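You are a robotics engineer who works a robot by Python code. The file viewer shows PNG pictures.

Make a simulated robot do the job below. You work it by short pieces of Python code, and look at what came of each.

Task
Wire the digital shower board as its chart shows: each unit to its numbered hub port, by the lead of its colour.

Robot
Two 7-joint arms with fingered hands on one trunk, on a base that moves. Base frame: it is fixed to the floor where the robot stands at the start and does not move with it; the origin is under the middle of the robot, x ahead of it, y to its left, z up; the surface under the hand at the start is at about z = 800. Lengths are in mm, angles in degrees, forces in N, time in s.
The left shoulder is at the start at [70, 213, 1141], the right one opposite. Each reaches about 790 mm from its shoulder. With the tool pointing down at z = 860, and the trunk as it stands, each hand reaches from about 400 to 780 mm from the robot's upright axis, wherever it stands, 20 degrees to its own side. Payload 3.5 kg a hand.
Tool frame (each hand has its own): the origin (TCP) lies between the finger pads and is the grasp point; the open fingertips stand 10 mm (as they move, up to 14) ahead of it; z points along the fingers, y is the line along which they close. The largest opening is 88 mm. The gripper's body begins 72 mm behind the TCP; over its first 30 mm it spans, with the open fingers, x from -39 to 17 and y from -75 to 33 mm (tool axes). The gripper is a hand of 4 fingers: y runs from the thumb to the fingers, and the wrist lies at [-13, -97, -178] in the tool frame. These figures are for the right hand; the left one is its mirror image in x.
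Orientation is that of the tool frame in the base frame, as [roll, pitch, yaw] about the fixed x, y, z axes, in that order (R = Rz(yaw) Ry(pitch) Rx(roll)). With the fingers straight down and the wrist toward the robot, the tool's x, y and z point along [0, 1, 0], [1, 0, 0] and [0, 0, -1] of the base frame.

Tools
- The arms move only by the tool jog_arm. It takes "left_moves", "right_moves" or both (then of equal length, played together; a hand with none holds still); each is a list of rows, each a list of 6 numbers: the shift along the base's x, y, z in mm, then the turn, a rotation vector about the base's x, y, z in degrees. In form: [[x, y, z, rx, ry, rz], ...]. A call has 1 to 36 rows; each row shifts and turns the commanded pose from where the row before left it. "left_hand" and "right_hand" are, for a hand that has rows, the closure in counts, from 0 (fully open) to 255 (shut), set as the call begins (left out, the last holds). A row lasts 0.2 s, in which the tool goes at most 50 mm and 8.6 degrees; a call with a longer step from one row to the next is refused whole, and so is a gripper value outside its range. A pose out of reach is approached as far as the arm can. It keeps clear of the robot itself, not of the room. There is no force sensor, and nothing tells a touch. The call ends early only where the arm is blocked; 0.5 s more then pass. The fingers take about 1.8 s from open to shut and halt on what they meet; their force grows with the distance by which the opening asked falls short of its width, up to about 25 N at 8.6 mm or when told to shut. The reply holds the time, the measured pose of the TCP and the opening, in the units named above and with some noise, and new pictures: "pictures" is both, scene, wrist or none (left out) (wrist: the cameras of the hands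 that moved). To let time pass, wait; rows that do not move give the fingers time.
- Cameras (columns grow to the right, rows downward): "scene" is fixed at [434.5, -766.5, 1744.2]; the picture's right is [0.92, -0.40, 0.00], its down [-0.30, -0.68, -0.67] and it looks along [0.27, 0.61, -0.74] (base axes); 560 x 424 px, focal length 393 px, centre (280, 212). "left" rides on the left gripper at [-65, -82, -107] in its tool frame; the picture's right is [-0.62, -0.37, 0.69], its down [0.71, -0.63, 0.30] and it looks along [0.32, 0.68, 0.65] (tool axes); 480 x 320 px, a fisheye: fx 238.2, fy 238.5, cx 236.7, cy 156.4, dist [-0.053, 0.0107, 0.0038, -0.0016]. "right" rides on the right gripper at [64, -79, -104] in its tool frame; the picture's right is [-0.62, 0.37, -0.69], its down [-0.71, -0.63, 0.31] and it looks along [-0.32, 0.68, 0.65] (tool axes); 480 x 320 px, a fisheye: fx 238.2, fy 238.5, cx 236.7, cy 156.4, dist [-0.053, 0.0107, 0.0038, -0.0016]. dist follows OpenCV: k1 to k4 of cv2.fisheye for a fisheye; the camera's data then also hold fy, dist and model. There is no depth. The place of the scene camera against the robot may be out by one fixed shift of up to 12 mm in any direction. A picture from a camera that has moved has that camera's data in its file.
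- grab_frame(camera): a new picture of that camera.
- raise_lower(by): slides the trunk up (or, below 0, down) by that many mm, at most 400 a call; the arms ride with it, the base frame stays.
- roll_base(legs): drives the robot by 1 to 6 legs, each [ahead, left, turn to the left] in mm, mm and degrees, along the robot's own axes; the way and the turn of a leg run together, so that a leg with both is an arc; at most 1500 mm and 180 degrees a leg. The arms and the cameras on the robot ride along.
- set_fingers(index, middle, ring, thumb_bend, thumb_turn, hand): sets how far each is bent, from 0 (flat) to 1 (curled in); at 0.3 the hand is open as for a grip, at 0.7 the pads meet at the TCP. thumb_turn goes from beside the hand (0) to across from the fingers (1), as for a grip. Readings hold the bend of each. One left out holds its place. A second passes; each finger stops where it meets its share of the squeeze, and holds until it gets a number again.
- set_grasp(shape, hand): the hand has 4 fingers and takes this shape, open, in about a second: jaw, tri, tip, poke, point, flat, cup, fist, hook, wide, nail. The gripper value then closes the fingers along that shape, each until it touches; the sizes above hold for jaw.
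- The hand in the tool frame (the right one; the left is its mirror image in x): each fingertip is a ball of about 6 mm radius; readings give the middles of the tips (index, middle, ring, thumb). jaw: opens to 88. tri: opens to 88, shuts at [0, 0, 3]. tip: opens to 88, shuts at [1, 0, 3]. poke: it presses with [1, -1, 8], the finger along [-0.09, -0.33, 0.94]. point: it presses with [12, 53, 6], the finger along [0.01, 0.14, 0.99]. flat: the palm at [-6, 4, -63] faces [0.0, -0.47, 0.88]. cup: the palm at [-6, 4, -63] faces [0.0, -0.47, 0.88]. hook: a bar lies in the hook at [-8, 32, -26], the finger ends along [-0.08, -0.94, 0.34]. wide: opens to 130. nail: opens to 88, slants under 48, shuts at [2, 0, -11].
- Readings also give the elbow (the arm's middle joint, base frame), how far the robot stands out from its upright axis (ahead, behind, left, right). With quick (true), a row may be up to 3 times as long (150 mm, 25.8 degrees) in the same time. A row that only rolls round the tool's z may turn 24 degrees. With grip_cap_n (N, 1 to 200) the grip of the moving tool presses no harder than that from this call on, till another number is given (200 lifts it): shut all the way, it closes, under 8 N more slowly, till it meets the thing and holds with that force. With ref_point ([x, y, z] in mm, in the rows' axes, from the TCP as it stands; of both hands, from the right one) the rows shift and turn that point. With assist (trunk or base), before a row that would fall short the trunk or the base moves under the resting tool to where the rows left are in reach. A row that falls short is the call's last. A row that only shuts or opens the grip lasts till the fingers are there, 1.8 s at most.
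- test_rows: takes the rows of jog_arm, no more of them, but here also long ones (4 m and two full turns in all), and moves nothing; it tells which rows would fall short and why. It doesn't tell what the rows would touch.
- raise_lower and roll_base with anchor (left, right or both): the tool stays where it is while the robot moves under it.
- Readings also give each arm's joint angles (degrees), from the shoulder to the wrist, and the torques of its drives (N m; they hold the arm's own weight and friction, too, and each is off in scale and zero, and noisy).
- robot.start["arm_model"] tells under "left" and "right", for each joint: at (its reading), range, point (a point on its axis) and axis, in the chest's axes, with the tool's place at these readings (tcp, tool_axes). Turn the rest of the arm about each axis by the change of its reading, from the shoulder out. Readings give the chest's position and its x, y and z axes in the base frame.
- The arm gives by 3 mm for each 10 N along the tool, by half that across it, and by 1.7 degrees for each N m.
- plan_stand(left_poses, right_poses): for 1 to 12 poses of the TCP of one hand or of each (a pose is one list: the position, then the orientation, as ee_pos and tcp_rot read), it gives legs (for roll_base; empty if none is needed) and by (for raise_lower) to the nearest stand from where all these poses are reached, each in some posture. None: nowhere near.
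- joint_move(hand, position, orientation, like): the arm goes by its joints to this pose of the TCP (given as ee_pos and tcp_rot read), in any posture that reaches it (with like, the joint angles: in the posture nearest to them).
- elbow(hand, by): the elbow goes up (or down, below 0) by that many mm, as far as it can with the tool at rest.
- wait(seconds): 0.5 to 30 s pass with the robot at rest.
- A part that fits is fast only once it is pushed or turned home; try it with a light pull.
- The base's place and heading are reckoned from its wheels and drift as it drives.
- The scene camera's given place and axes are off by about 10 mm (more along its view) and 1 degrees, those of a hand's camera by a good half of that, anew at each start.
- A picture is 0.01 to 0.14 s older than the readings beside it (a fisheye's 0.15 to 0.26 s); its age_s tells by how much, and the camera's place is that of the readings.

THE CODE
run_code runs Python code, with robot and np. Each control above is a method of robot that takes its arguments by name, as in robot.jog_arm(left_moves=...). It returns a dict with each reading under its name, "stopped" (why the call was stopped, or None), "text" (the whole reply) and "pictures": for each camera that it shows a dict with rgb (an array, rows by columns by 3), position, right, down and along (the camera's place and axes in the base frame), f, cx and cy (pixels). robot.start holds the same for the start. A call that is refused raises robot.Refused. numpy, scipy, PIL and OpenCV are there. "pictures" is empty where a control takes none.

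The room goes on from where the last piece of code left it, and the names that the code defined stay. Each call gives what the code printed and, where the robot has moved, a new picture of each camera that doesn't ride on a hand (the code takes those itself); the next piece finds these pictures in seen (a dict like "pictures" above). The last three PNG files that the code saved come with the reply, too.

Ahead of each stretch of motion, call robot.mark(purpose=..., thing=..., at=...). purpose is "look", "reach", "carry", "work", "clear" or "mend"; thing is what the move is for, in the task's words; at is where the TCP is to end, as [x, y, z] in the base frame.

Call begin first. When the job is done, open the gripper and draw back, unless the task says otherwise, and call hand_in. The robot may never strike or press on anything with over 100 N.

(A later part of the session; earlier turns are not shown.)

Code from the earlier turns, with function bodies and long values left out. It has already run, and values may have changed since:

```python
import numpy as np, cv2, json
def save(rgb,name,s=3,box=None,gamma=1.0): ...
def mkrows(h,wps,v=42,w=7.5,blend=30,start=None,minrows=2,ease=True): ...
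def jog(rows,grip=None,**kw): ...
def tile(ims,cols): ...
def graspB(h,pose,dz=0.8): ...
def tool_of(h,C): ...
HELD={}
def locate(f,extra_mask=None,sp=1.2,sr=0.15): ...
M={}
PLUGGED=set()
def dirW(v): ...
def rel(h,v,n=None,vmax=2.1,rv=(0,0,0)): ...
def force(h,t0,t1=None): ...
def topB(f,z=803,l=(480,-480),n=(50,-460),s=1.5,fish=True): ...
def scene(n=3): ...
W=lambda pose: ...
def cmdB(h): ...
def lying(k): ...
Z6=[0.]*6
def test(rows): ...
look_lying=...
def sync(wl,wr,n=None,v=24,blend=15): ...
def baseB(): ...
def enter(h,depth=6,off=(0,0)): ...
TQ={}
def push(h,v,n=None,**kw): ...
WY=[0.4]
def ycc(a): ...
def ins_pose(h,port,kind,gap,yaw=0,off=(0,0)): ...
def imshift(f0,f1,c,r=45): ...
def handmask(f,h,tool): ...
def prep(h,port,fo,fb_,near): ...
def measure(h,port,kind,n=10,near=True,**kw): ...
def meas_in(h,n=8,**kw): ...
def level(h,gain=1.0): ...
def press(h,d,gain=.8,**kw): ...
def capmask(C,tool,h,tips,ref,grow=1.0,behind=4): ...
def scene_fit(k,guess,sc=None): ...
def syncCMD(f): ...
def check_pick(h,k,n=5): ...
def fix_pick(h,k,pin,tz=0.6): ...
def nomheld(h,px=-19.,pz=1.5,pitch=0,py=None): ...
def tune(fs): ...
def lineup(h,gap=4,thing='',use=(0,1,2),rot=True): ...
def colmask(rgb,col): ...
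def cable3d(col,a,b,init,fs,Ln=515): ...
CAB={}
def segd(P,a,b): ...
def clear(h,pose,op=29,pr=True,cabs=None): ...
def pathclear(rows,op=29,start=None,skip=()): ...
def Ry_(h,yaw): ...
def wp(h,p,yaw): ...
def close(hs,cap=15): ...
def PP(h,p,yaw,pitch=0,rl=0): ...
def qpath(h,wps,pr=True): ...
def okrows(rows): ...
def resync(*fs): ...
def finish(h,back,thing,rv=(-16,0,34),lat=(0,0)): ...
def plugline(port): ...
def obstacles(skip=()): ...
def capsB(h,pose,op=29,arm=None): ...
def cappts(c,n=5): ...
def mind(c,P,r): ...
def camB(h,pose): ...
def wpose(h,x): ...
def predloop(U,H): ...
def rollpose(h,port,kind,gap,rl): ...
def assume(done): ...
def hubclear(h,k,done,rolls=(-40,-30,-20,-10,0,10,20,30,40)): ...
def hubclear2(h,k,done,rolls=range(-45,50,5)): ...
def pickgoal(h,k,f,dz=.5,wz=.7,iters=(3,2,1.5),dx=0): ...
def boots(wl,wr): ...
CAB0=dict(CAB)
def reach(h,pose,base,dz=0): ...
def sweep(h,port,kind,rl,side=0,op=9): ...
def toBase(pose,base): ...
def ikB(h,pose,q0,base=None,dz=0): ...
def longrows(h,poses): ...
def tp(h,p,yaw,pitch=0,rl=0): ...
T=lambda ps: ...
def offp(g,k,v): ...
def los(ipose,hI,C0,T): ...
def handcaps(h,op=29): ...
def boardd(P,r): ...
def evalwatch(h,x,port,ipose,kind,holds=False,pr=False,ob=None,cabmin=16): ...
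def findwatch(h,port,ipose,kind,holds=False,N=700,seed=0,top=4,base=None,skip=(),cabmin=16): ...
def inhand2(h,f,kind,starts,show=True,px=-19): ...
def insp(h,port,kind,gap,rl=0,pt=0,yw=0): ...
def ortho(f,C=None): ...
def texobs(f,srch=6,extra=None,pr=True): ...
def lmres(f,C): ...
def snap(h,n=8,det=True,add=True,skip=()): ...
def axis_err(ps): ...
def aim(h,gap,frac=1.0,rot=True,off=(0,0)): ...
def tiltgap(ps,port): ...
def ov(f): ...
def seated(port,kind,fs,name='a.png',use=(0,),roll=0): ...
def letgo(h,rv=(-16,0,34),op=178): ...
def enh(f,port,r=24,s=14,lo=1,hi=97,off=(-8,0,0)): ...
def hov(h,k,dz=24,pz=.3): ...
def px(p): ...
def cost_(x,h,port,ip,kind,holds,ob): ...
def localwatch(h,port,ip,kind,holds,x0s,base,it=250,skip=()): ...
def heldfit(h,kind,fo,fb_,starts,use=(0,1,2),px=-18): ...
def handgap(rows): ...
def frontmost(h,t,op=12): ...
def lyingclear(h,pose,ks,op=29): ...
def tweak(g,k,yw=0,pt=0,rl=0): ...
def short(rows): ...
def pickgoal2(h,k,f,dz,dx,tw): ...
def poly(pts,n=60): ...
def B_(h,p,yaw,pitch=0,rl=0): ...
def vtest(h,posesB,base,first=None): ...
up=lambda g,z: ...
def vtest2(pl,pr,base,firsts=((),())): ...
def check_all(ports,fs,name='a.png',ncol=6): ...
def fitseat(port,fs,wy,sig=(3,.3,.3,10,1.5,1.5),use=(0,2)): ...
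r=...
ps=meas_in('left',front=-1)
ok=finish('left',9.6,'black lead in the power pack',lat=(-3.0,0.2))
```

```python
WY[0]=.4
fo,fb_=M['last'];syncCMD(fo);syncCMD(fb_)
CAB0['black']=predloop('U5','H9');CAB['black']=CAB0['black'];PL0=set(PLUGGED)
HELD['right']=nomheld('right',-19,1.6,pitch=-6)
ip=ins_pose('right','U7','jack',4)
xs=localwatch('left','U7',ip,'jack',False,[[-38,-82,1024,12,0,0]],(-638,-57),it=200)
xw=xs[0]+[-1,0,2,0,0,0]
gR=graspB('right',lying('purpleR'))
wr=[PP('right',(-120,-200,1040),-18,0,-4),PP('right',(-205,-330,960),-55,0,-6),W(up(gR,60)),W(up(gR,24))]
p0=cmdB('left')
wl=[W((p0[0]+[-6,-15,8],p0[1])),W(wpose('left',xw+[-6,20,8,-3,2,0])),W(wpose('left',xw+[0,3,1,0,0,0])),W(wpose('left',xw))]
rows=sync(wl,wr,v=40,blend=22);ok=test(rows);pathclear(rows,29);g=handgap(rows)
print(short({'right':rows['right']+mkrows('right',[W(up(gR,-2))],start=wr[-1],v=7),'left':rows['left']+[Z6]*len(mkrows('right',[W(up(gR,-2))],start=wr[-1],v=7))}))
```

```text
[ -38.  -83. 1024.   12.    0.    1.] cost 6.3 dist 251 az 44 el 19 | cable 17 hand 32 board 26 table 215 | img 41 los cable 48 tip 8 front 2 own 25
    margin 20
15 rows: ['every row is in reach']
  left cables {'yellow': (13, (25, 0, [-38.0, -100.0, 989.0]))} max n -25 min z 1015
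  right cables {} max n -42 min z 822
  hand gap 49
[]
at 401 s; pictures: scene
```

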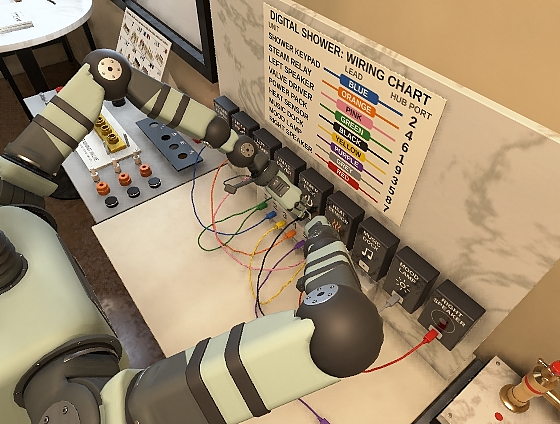

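```python
robot.mark(purpose='reach',thing="purple lead's free plug",at=[float(v) for v in wr[-1][0]])
r=jog(rows,{'right':178})
fr=look_lying('right','purpleR',iters=(8,6,4,3,2,1.5))
save(fr['im'],'a.png',.8)
sc=scene();save(topB(sc,fish=False),'b.png',.9)
```

```text
t 405.0 left err [-2.07  0.64  4.3  -0.24  0.22 -0.33] open 25.9 q [119.5, 5.4, 40.8, 93.1, 10.0, 11.8, -91.7] chest z 1241.4
t 405.0 right err [-2.49 -1.15 -1.27  0.16  0.14  0.25] open 25.8 q [90.5, -3.3, 9.3, 120.0, 73.1, 55.5, 33.7] chest z 1241.4
purpleR [-243.4  -386.58  -81.92] moved [ 0.74 -1.57  0.01] z 805.15 cam d [ 1.08 -0.71 -0.31 -0.01  0.07 -0.11] ['U7'] [('U7p', 40), ('U8p', 34), ('U9p', 28)]
at 405 s; pictures: scene, a.png, b.png
```

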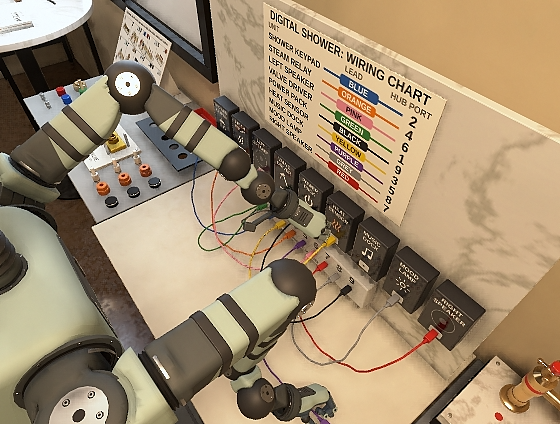

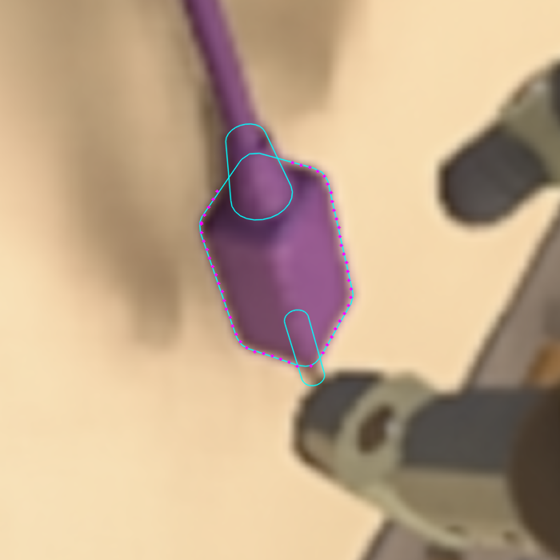

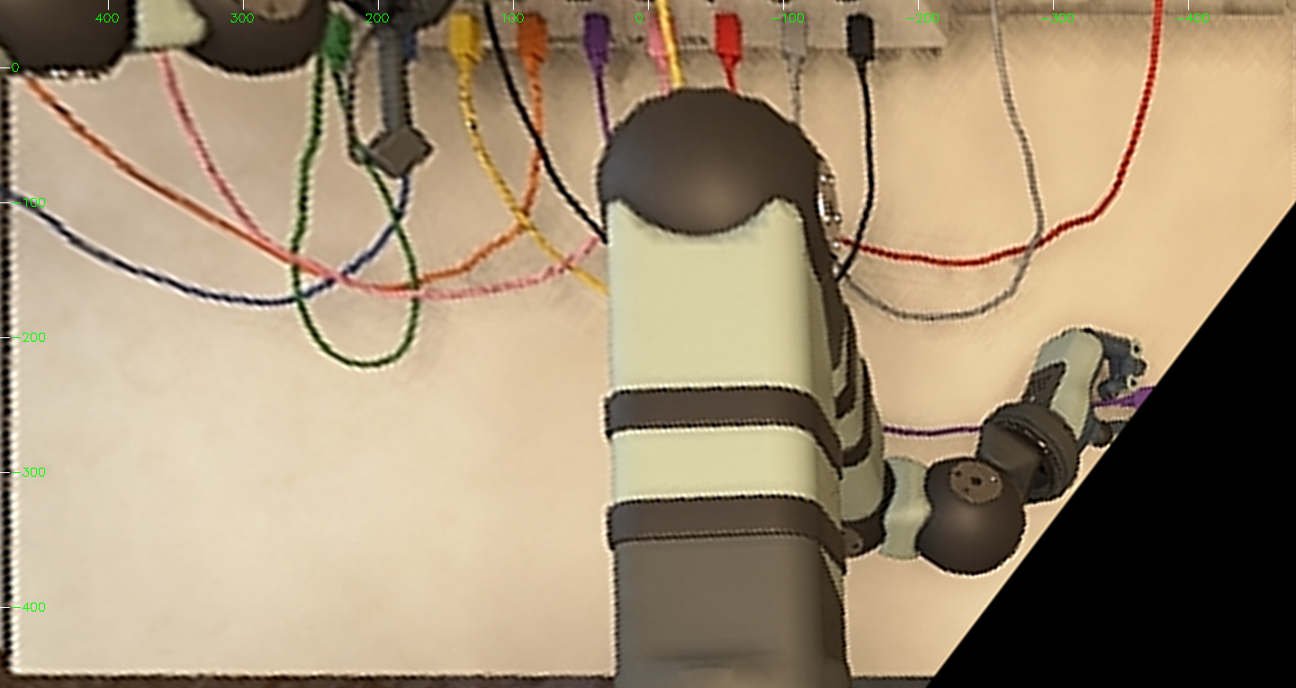

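```python
gr=pickgoal('right','purpleR',fr,dz=.2,dx=.3);gr=offp(gr,'purpleR',[0,.8,0])
rows={'right':mkrows('right',[gr],v=7,w=4)}
if test(rows):
    r=jog(rows)
    fr2,pr_=check_pick('right','purpleR');save(fr2['im'],'a.png',.8)
```

```text
purpleR at [-242.98 -387.12  804.82] yaw -82.2
5 rows: ['every row is in reach']
t 406.4 right err [-2.08  0.42 -0.53 -0.04 -0.19  0.28] open 26.0 q [87.1, -6.6, 6.2, 114.5, 68.6, 53.5, 32.5] chest z 1242.2
right purpleR pinch in plug frame [-21.37   1.76   1.66] plug moved [ 0.93 -1.33 -0.29] -1.1 tips [ -0.4  20.    3.7  -1.4 -20.    2.5]
at 406 s; pictures: scene, a.png
```

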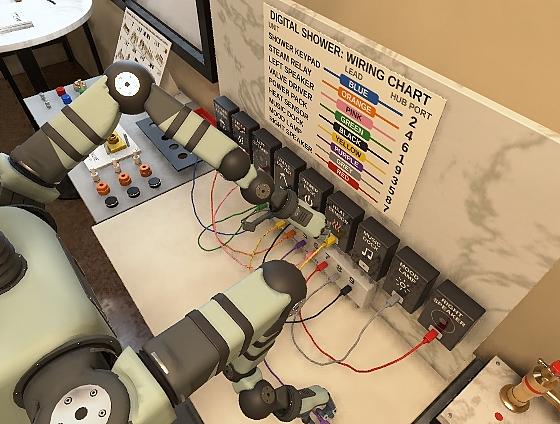

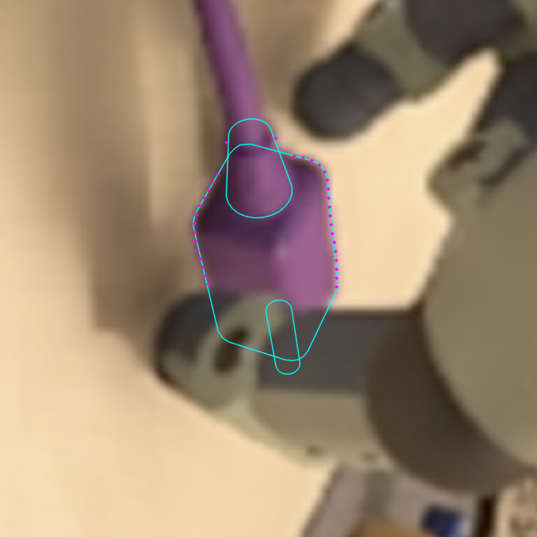

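```python
vr=dirW(lying('purpleR')[1]@np.array([1.9,-.7,0.]))
r=jog({'right':[[*map(float,vr),0,0,0],Z6,Z6]},{'right':255},grip_cap_n=12);print(r['right_fingertips'][::3])
fr3=snap('right',6,add=False);locate(fr3);syncCMD(fr3)
hr=inhand2('right',fr3,'jack',[[0,-2,0],[4,-2,5]],show=True,px=-19)
HELD['right']=nomheld('right',-19.3,1.6,pitch=-4)
pi=ins_pose('right','U7','jack',14);gi=W(pi);R0=lying('purpleR')[0]
wr=[PP('right',R0+[0,16,45],-78),PP('right',(-205,-305,925),-48,0,-6),PP('right',(-135,-220,1005),-12,0,-3),W((pi[0]+[-28,-2,10],pi[1])),gi]
rows={'right':mkrows('right',wr,v=34,blend=20)};ok=test(rows);pathclear(rows,12);handgap({'left':[Z6]*len(rows['right']),'right':rows['right']})
```

```text
t 407.5 right err [-0.85  2.45  0.57 -0.08 -0.37  0.21] open 2.0 q [87.0, -6.5, 6.0, 114.5, 69.0, 53.9, 33.0] chest z 1242.1
[[-0.1, 12.8, 5.5], [-1.1, -11.6, 2.6]]
[0, -2, 0] 54.0 pinch [-17.11   0.13   1.24] rot [-2.9   0.92  1.27]
[4, -2, 5] 54.0 pinch [-17.02  -0.02   1.31] rot [-2.39  1.96  3.15]
15 rows: ['every row is in reach']
  right cables {'purple': (0, (19, 3, [-250.0, -345.0, 803.0]))} max n -40 min z 814
  hand gap 34
at 407 s; pictures: scene, a.png
```

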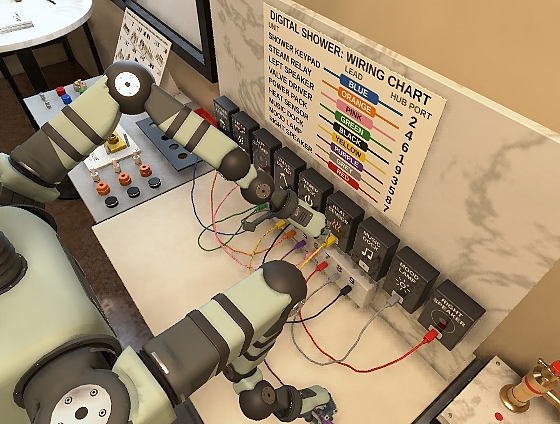

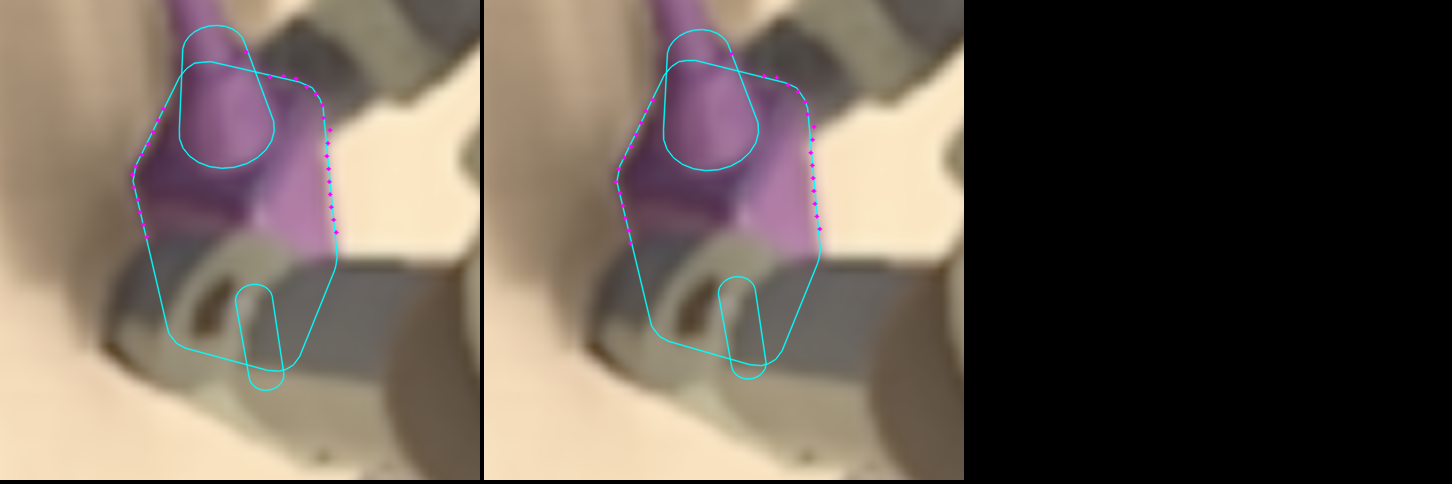

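```python
robot.mark(purpose='carry',thing='purple lead to the music dock',at=[float(v) for v in gi[0]])
r=jog(rows);print(r['right_fingertips'][::3])
o=measure('right','U7','jack',near=False,use=(0,1,2),starts=((0,0),(5,0),(-5,0),(0,5),(0,-5)))
```

```text
t 411.0 right err [-2.55 -2.21 -1.55 -0.33  0.34  0.22] open 3.7 q [123.4, 6.4, -9.9, 94.4, -46.0, -0.2, -98.2] chest z 1240.2
[[0.2, 11.3, 3.9], [0.2, -11.9, 2.7]]
  start 0 0 score 102.2 [-16.1   -3.    -2.44] [-2.97  0.73 -1.06]
  start 5 0 score 102.2 [-16.1   -3.    -2.44] [-3.01  0.73 -1.05]
  start -5 0 score 101.0 [-16.14  -2.94  -2.36] [-3.31  0.6  -0.98]
  start 0 5 score 102.2 [-16.1   -3.    -2.43] [-3.03  0.73 -1.05]
  start 0 -5 score 100.9 [-16.1   -2.99  -2.41] [-3.31  0.67 -1.08]
cams [ 1.96 -1.21  0.15 -0.15 -0.22 -0.12] 7 79 [ 0.64  0.23 -0.38 -0.09 -0.12 -0.25] 5 194
change [-1.08  0.48 -0.63 -2.6   0.56 -1.15] score 102.0 | TIP [-16.1   -3.    -2.44] front [-30.09  -2.74  -2.26] rot [-3.01  0.73 -1.05] pinch [-18.25   0.32   2.25]
at 411 s; pictures: scene, a.png
```

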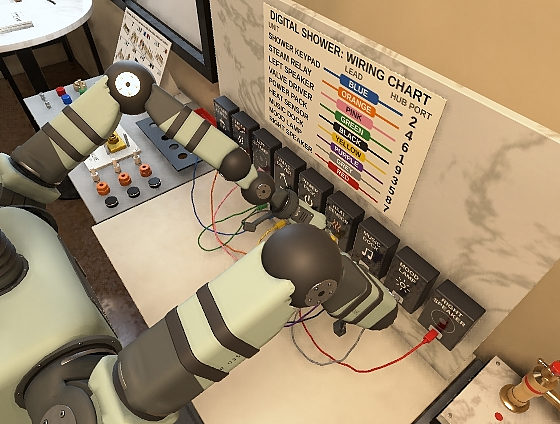

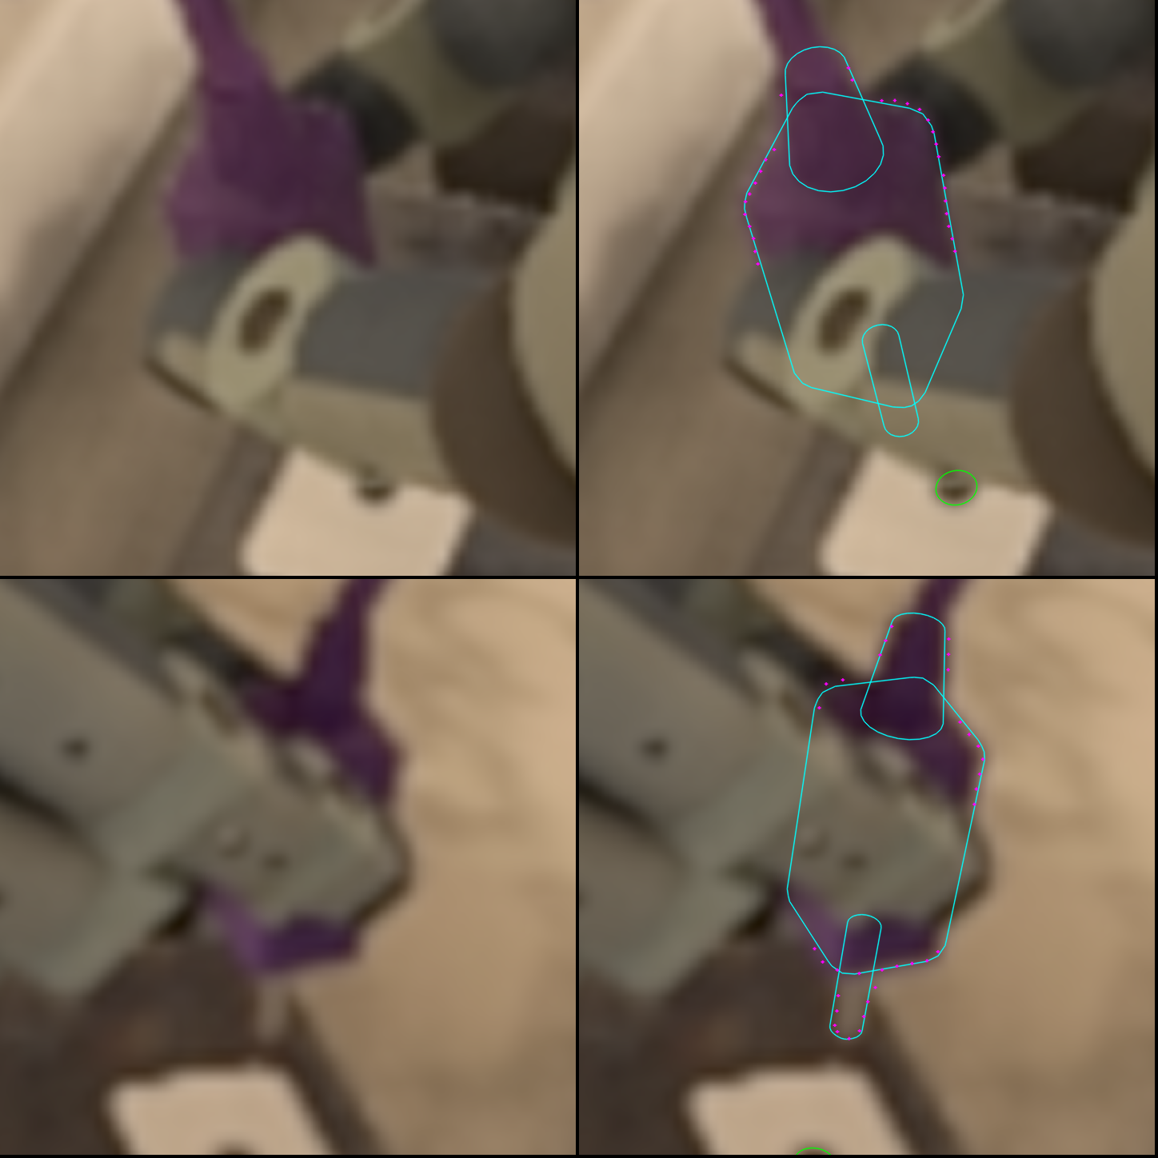

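```python
o=lineup('right',4,'purple lead into the music dock')
```

```text
t 412.4 right err [-2.02 -3.71 -2.57 -0.33  0.34 -0.15] open 4.2 q [121.9, 6.7, -9.3, 90.8, -46.2, -1.4, -97.7] chest z 1240.2
watcher shift [-0.05  0.11]
cams [ 1.52 -0.23 -0.52  0.05 -0.29 -0.07] 6 78 [ 0.61  0.25 -0.35 -0.08 -0.12 -0.25] 5 188
change [ 0.33 -0.06 -0.01  2.65 -0.57  0.42] score 88.0 | TIP [-3.91 -0.58 -1.35] front [-17.9   -0.61  -1.5 ] rot [-0.15 -0.61  0.12] pinch [-18.55   0.49   2.25]
at 413 s; pictures: scene, a.png
```

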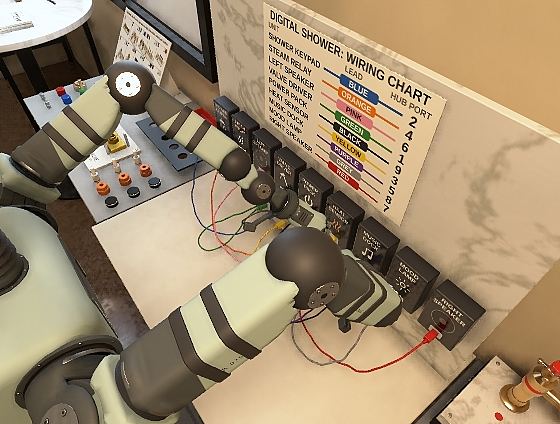

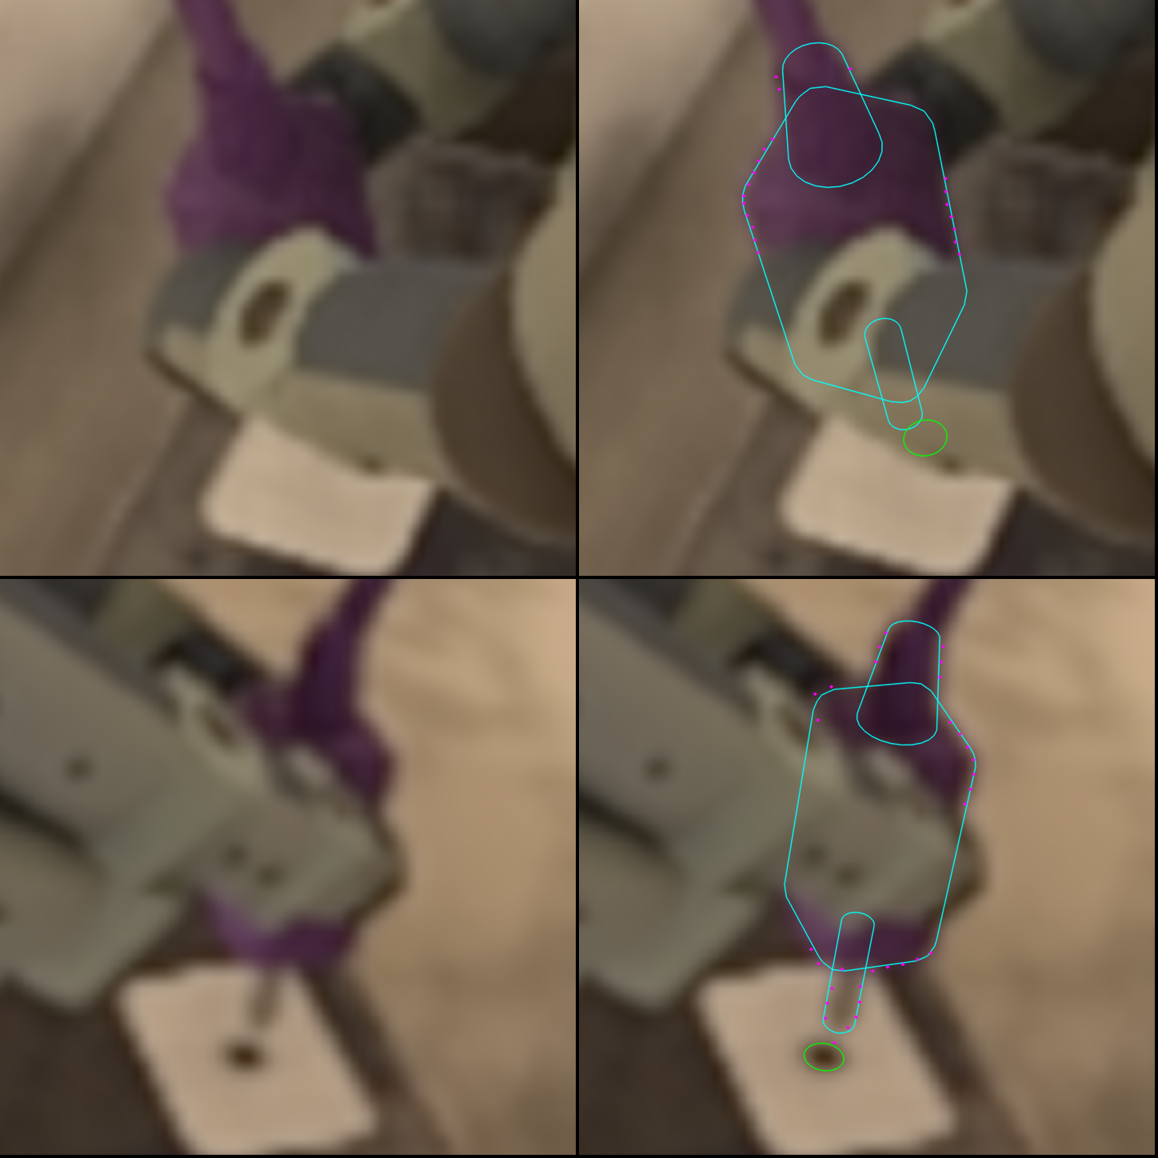

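```python
o=lineup('right',2.7,'purple lead into the music dock',rot=False)
```

```text
t 413.2 right err [-3.38 -2.83 -1.62 -0.22  0.26  0.01] open 4.2 q [122.2, 6.5, -9.2, 90.8, -46.1, -1.5, -97.3] chest z 1240.2
watcher shift [ 0.01 -0.  ]
cams [ 3.11 -0.53 -0.97 -0.05 -0.13 -0.11] 4 79 [ 0.61  0.18 -0.41 -0.08 -0.14 -0.24] 5 186
change [-0.88 -0.09  0.18 -3.28 -0.21  0.68] score 104.0 | TIP [-3.15  1.2   0.75] front [-17.14   0.97   0.57] rot [-3.46 -0.78  0.9 ] pinch [-17.65   0.45   2.09]
at 413 s; pictures: scene, a.png
```

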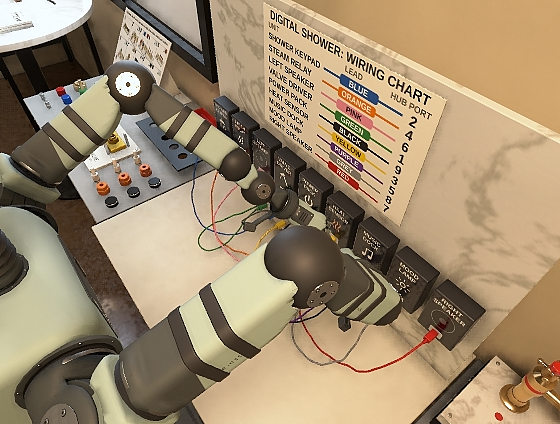

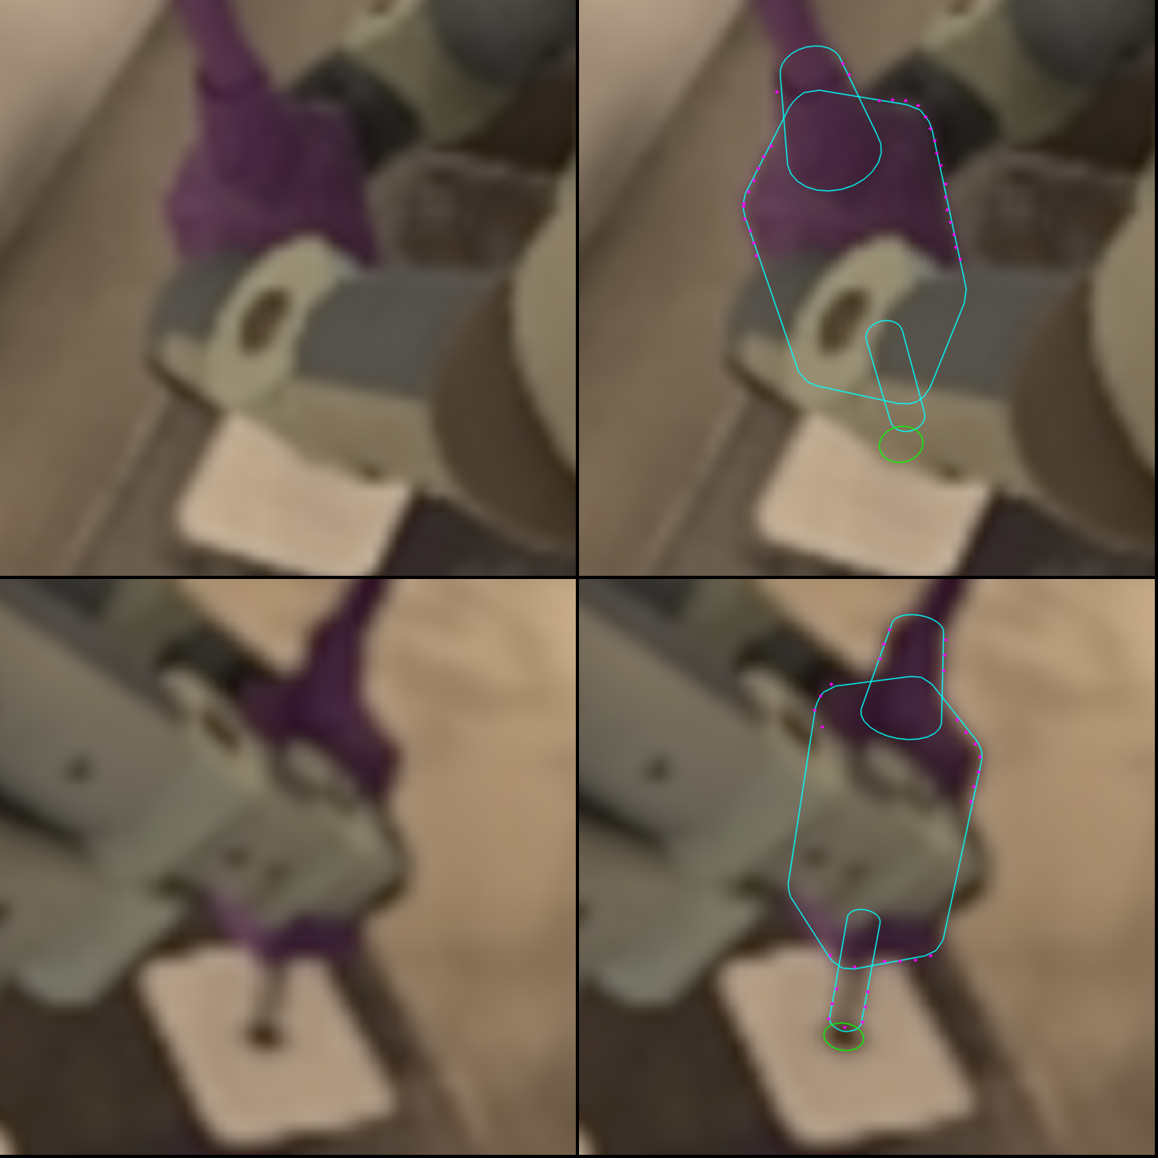

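```python
tips=[]
for i in range(3):
    o=measure('right','U7','jack',n=14,iters=(2,1.5,1.2),sig=(1,1,1,3,3,2),use=(0,1,2));tips.append(M['right']['tip'].copy())
print(np.mean(tips,0))
```

```text
watcher shift [ 0.01 -0.  ]
cams [ 3.04 -0.4  -0.83 -0.05 -0.13 -0.11] 4 78 [ 0.61  0.18 -0.41 -0.08 -0.14 -0.24] 5 186
change [-0.09  0.03 -0.02 -0.45 -0.03  0.11] score 104.0 | TIP [-3.31  1.42  0.87] front [-17.31   1.17   0.68] rot [-3.91 -0.8   1.  ] pinch [-17.56   0.4    2.12]
watcher shift [ 0.01 -0.  ]
cams [ 2.82 -0.46 -0.79 -0.04 -0.19 -0.17] 5 78 [ 0.6   0.18 -0.41 -0.08 -0.14 -0.24] 5 186
change [ 0.16  0.07 -0.05  0.18  0.07 -0.  ] score 104.0 | TIP [-3.37  1.39  0.85] front [-17.36   1.16   0.67] rot [-3.72 -0.78  0.94] pinch [-17.72   0.34   2.17]
watcher shift [ 0.01 -0.  ]
cams [ 2.83 -0.46 -0.79 -0.04 -0.18 -0.17] 5 79 [ 0.61  0.18 -0.41 -0.08 -0.14 -0.24] 5 186
change [-0.    0.01  0.01  0.11  0.02 -0.04] score 104.0 | TIP [-3.36  1.38  0.84] front [-17.36   1.16   0.67] rot [-3.61 -0.76  0.9 ] pinch [-17.72   0.33   2.16]
[-3.35  1.4   0.86]
at 413 s; pictures: a.png
```

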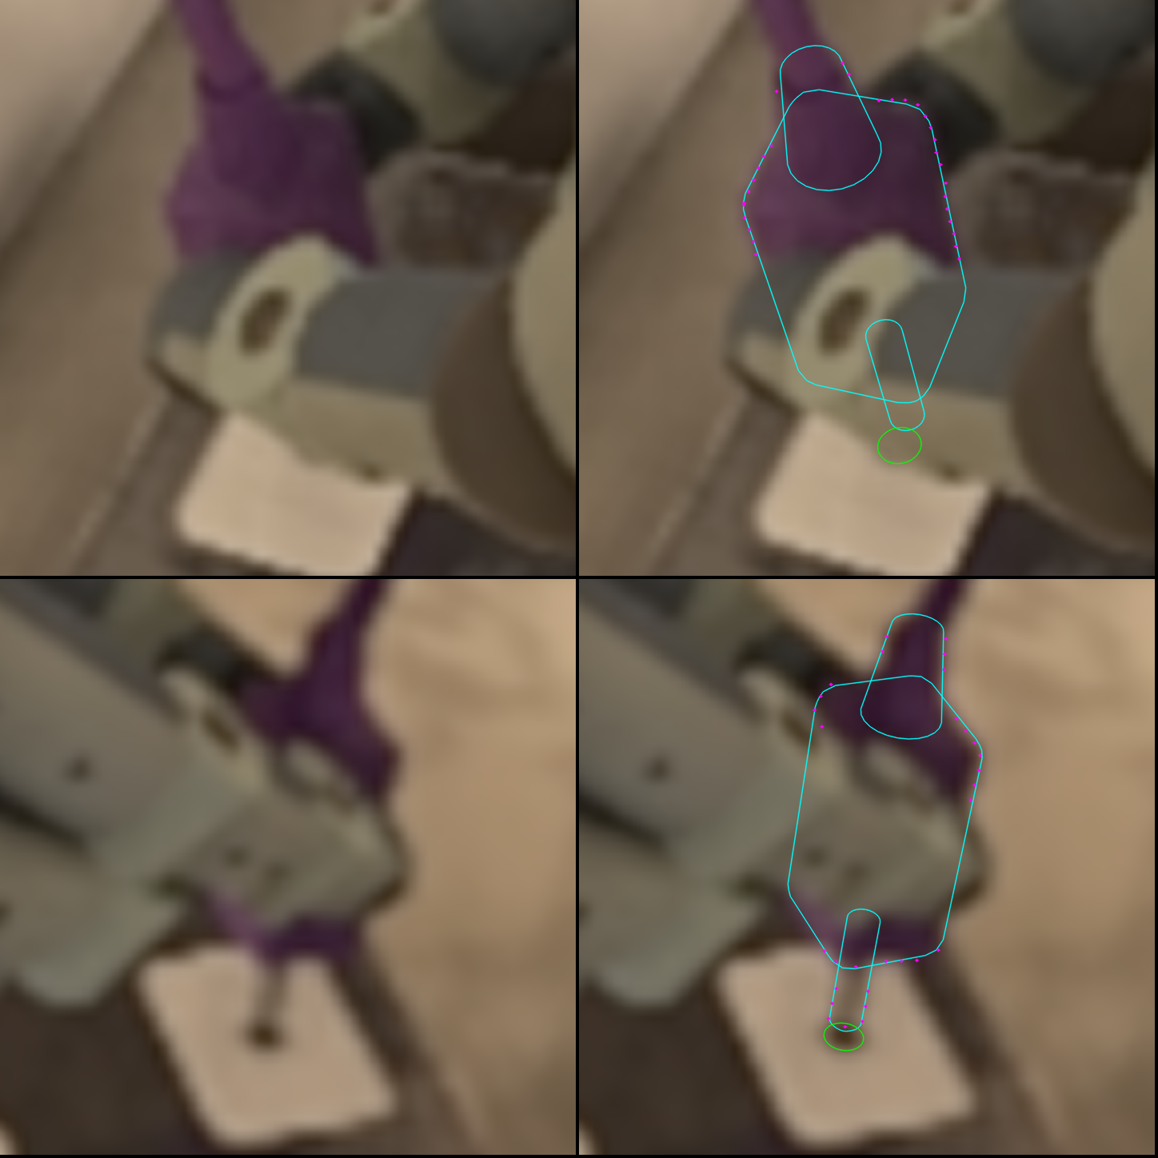

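```python
r=enter('right',7.5,off=(0.7,0.45))
ps=meas_in('right');print(tiltgap(ps,'U7'),axis_err(ps),frontmost('right',tool_of('right',M['right']['fo']['C']))[0])
```

```text
t 414.8 right err [-4.35 -2.71 -1.12 -0.27  0.45  0.01] open 4.5 q [121.1, 6.7, -8.8, 87.6, -45.8, -3.2, -95.8] chest z 1240.1
[[0.2, 11.3, 3.9], [0.6, -11.7, 2.9]] F [ 3.6  -0.64  0.58]
watcher shift [0.35 0.18]
IN: score 77.0 front [-9.78 -0.07  0.55] +- 0.16 depth 4.2 rot [-3.57  2.23 -0.45] pinch [-16.31   0.49   2.32]
9.484761617592625 [ 2.22 -0.52] (np.float64(-18.9), 3, [-26.0, -211.0, 993.0], 7.0)
at 415 s; pictures: scene, a.png
```

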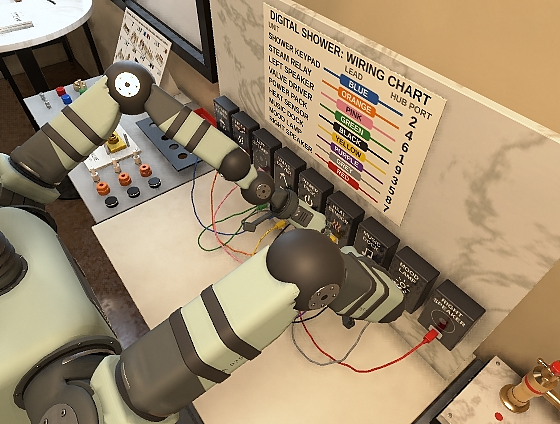

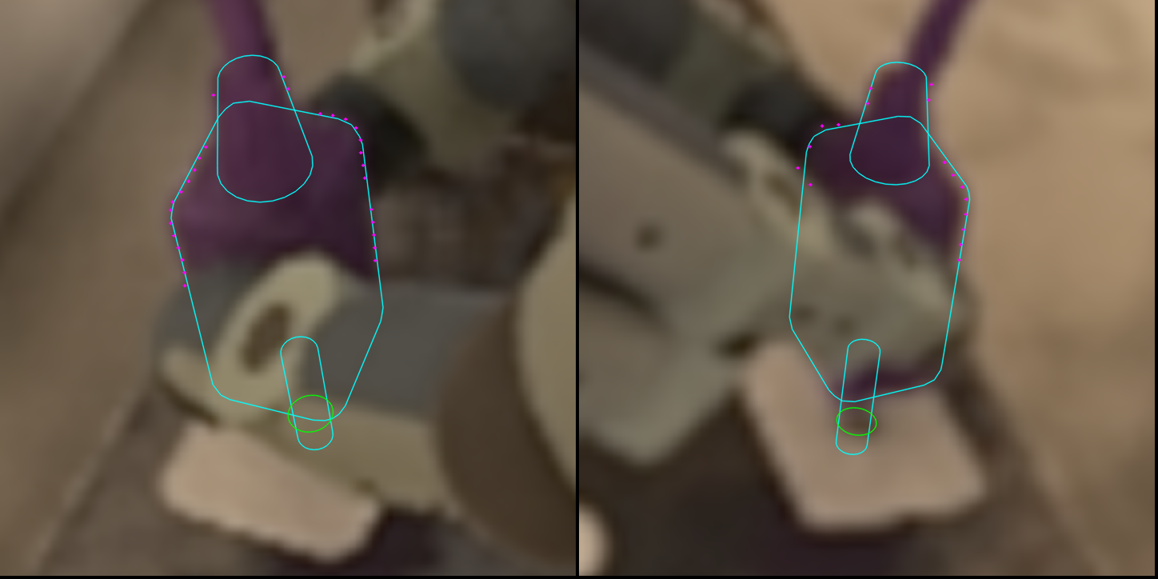

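```python
r=push('right',[18,-2.0,0.2],grip_cap_n=14)
ps=meas_in('right',front=-1.5);print(tiltgap(ps,'U7'),axis_err(ps),frontmost('right',tool_of('right',M['right']['fo']['C']))[0])
```

```text
t 416.5 right err [-9.18 -2.36 -1.42 -0.38  0.94  0.11] open 5.5 q [118.5, 7.3, -7.9, 81.5, -45.6, -6.3, -93.2] chest z 1239.2
[[2.2, 11.5, 5.4], [2.6, -9.9, 1.5]] F [14.94 -0.83  0.42]
watcher shift [0.35 0.24]
IN: score 67.0 front [ 0.1  -0.02  0.24] +- 0.2 depth 14.1 rot [-5.36 -0.76 -0.53] pinch [-14.    -0.52   2.83]
-0.24460553397898327 [-0.78 -0.5 ] (np.float64(-6.8), 3, [-14.0, -212.0, 992.0], 7.0)
at 417 s; pictures: scene, a.png
```

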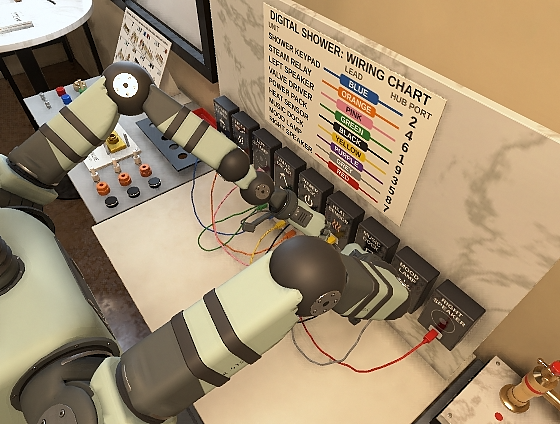

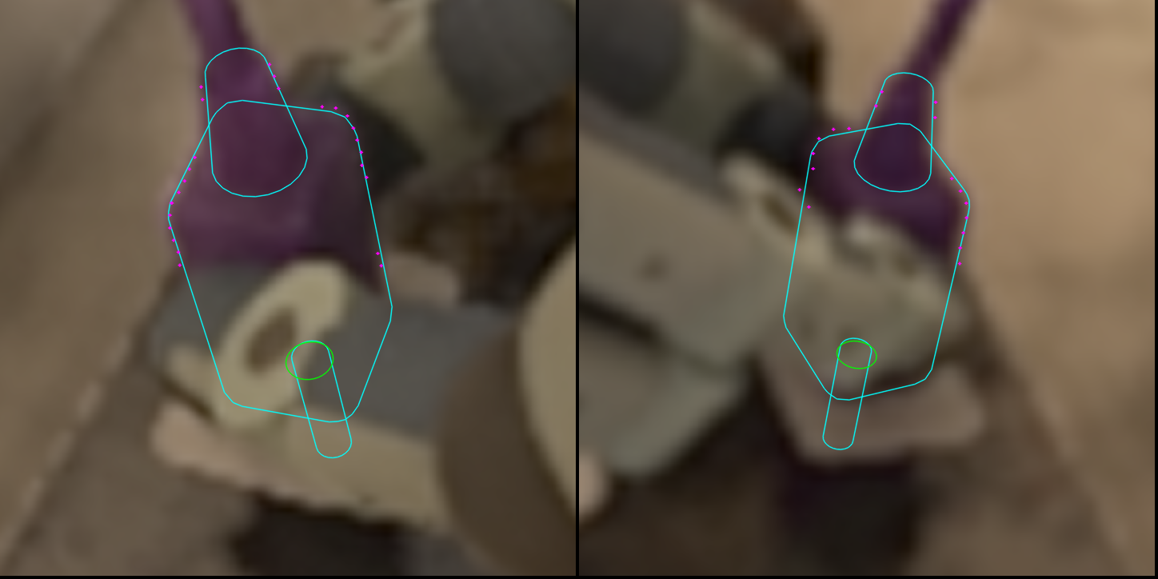

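```python
ok=finish('right',10.2,'purple lead in the music dock',lat=(1.2,-.6))
print(ok)
```

```text
t 417.6 right err [-0.35 -3.43 -1.22 -0.16  0.38 -0.24] open 5.3 q [119.6, 7.1, -8.3, 84.2, -45.7, -4.5, -94.6] chest z 1239.1
[[2.2, 11.5, 5.4], [2.2, -10.0, 2.6]] F [ 2.53 -0.68 -0.53]
watcher shift [-0.18 -0.11]
IN: score 63.0 front [ 0.41 -0.63  0.06] +- 0.15 depth 14.4 rot [-5.23  0.02 -1.21] pinch [-15.87  -0.05   2.52]
gap -0.56
t 420.2 right err [-0.39 -2.73 -3.42 -0.28  0.14 -0.25] open 24.1 q [126.6, 6.2, -9.8, 91.2, -46.3, -4.6, -94.8] chest z 1239.8
watcher shift [ 0.12 -0.07]
U7 front [ 0.08  0.09 -0.01] rot [-4.52  0.37 -0.06] gap -0.13
True
at 420 s; pictures: scene, b.png, a.png
```

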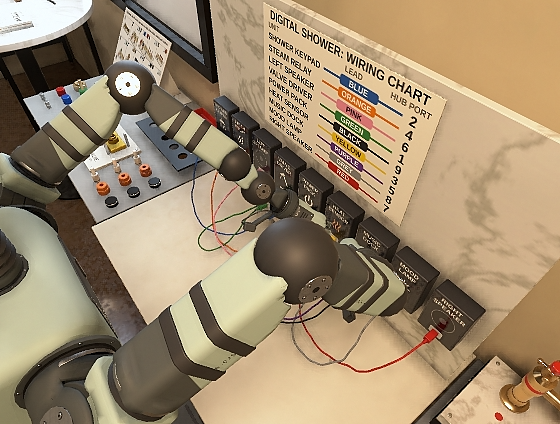

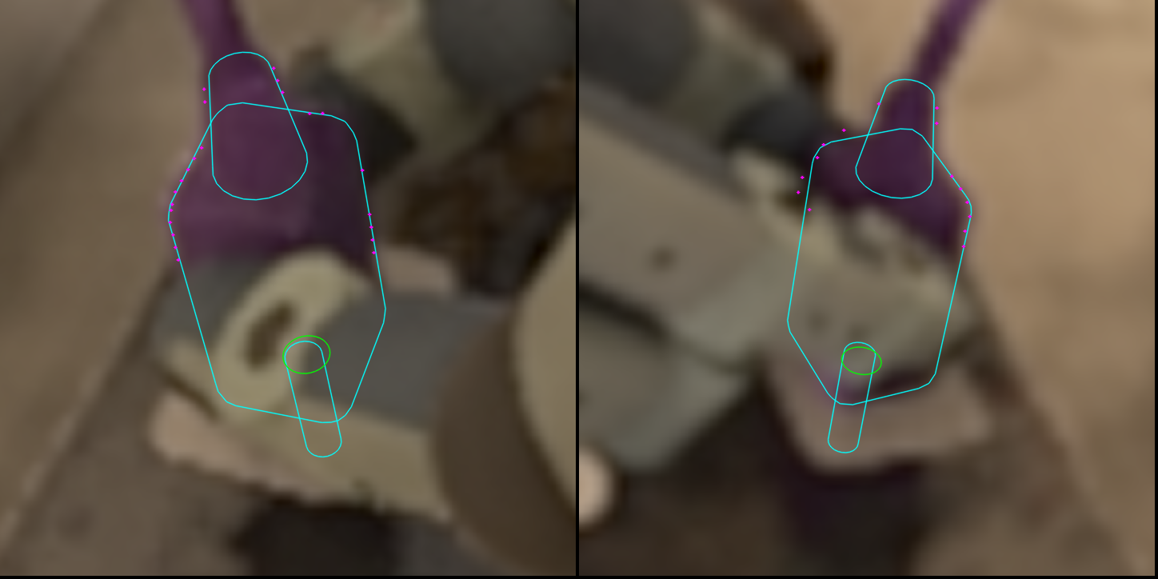

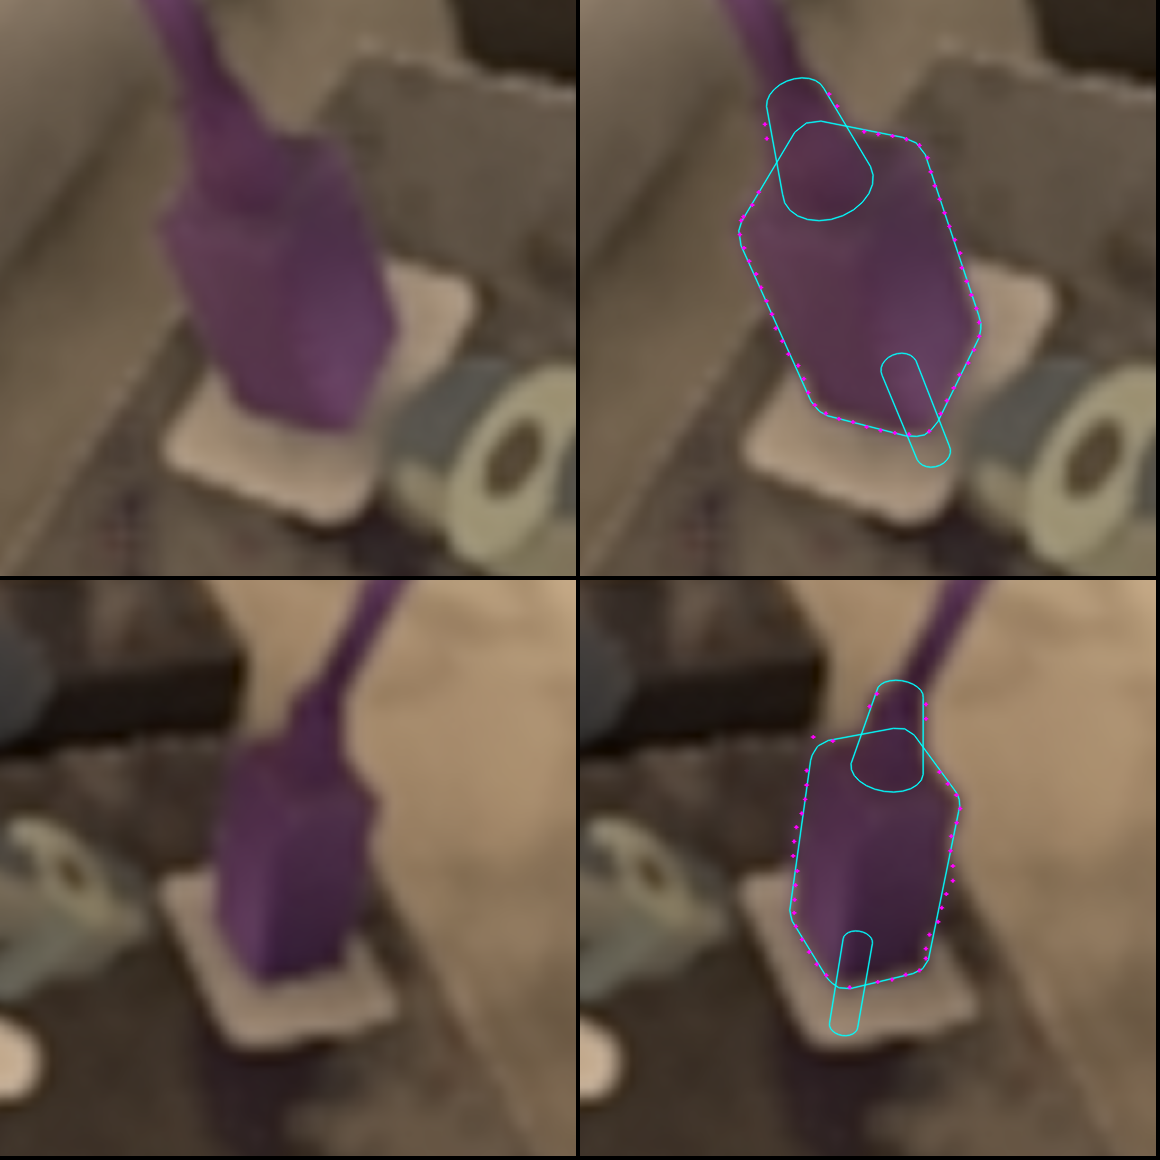

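```python
fR=snap('right',14,add=False);fL=snap('left',14,add=False)
check_all(['U4','U5','U6','U8','U9','H4','H5','H6','H7','H8','H9'],[fR,fL],ncol=6)
save(tile([fL['rgb'].astype(np.uint8),fR['rgb'].astype(np.uint8)],2),'b.png',1.5)
```

```text
U4 green front [-0.33  0.05  0.29] +- 0.4 rot [ 0.18 -0.09  0.37] ['right']
U5 black front [-0.03  0.21 -0.02] +- 0.21 rot [-2.16  0.72  0.77] ['right', 'left']
U6 yellow front [-0.88 -0.12  0.21] +- 0.11 rot [-1.5  -0.09  0.08] ['right', 'left']
U8 grey front [-0.21  0.01  0.01] +- 0.41 rot [ 0.54  0.4  -0.66] ['left']
U9 red front [-0.72 -0.06  0.16] +- 0.42 rot [ 8.81 -1.77 -0.19] ['left']
H4 orange front [-0.56  0.46  0.26] +- 0.21 rot [1.38 1.43 2.07] ['right', 'left']
H5 purple front [ 0.17 -0.08  0.4 ] +- 0.17 rot [13.03 -0.54 -0.91] ['right', 'left']
H6 pink front [-0.59 -0.06  0.34] +- 0.16 rot [ 1.74  1.17 -0.09] ['right', 'left']
H7 red front [-0.41 -0.15  0.28] +- 0.14 rot [-1.07  0.32 -0.1 ] ['right', 'left']
H8 grey front [1.29 0.43 0.34] +- 0.16 rot [33.5  -0.03  1.54] ['right', 'left']
H9 black front [-0.38  0.13  0.37] +- 0.15 rot [-25.31  -1.23   0.83] ['right', 'left']
at 420 s; pictures: a.png, b.png
```

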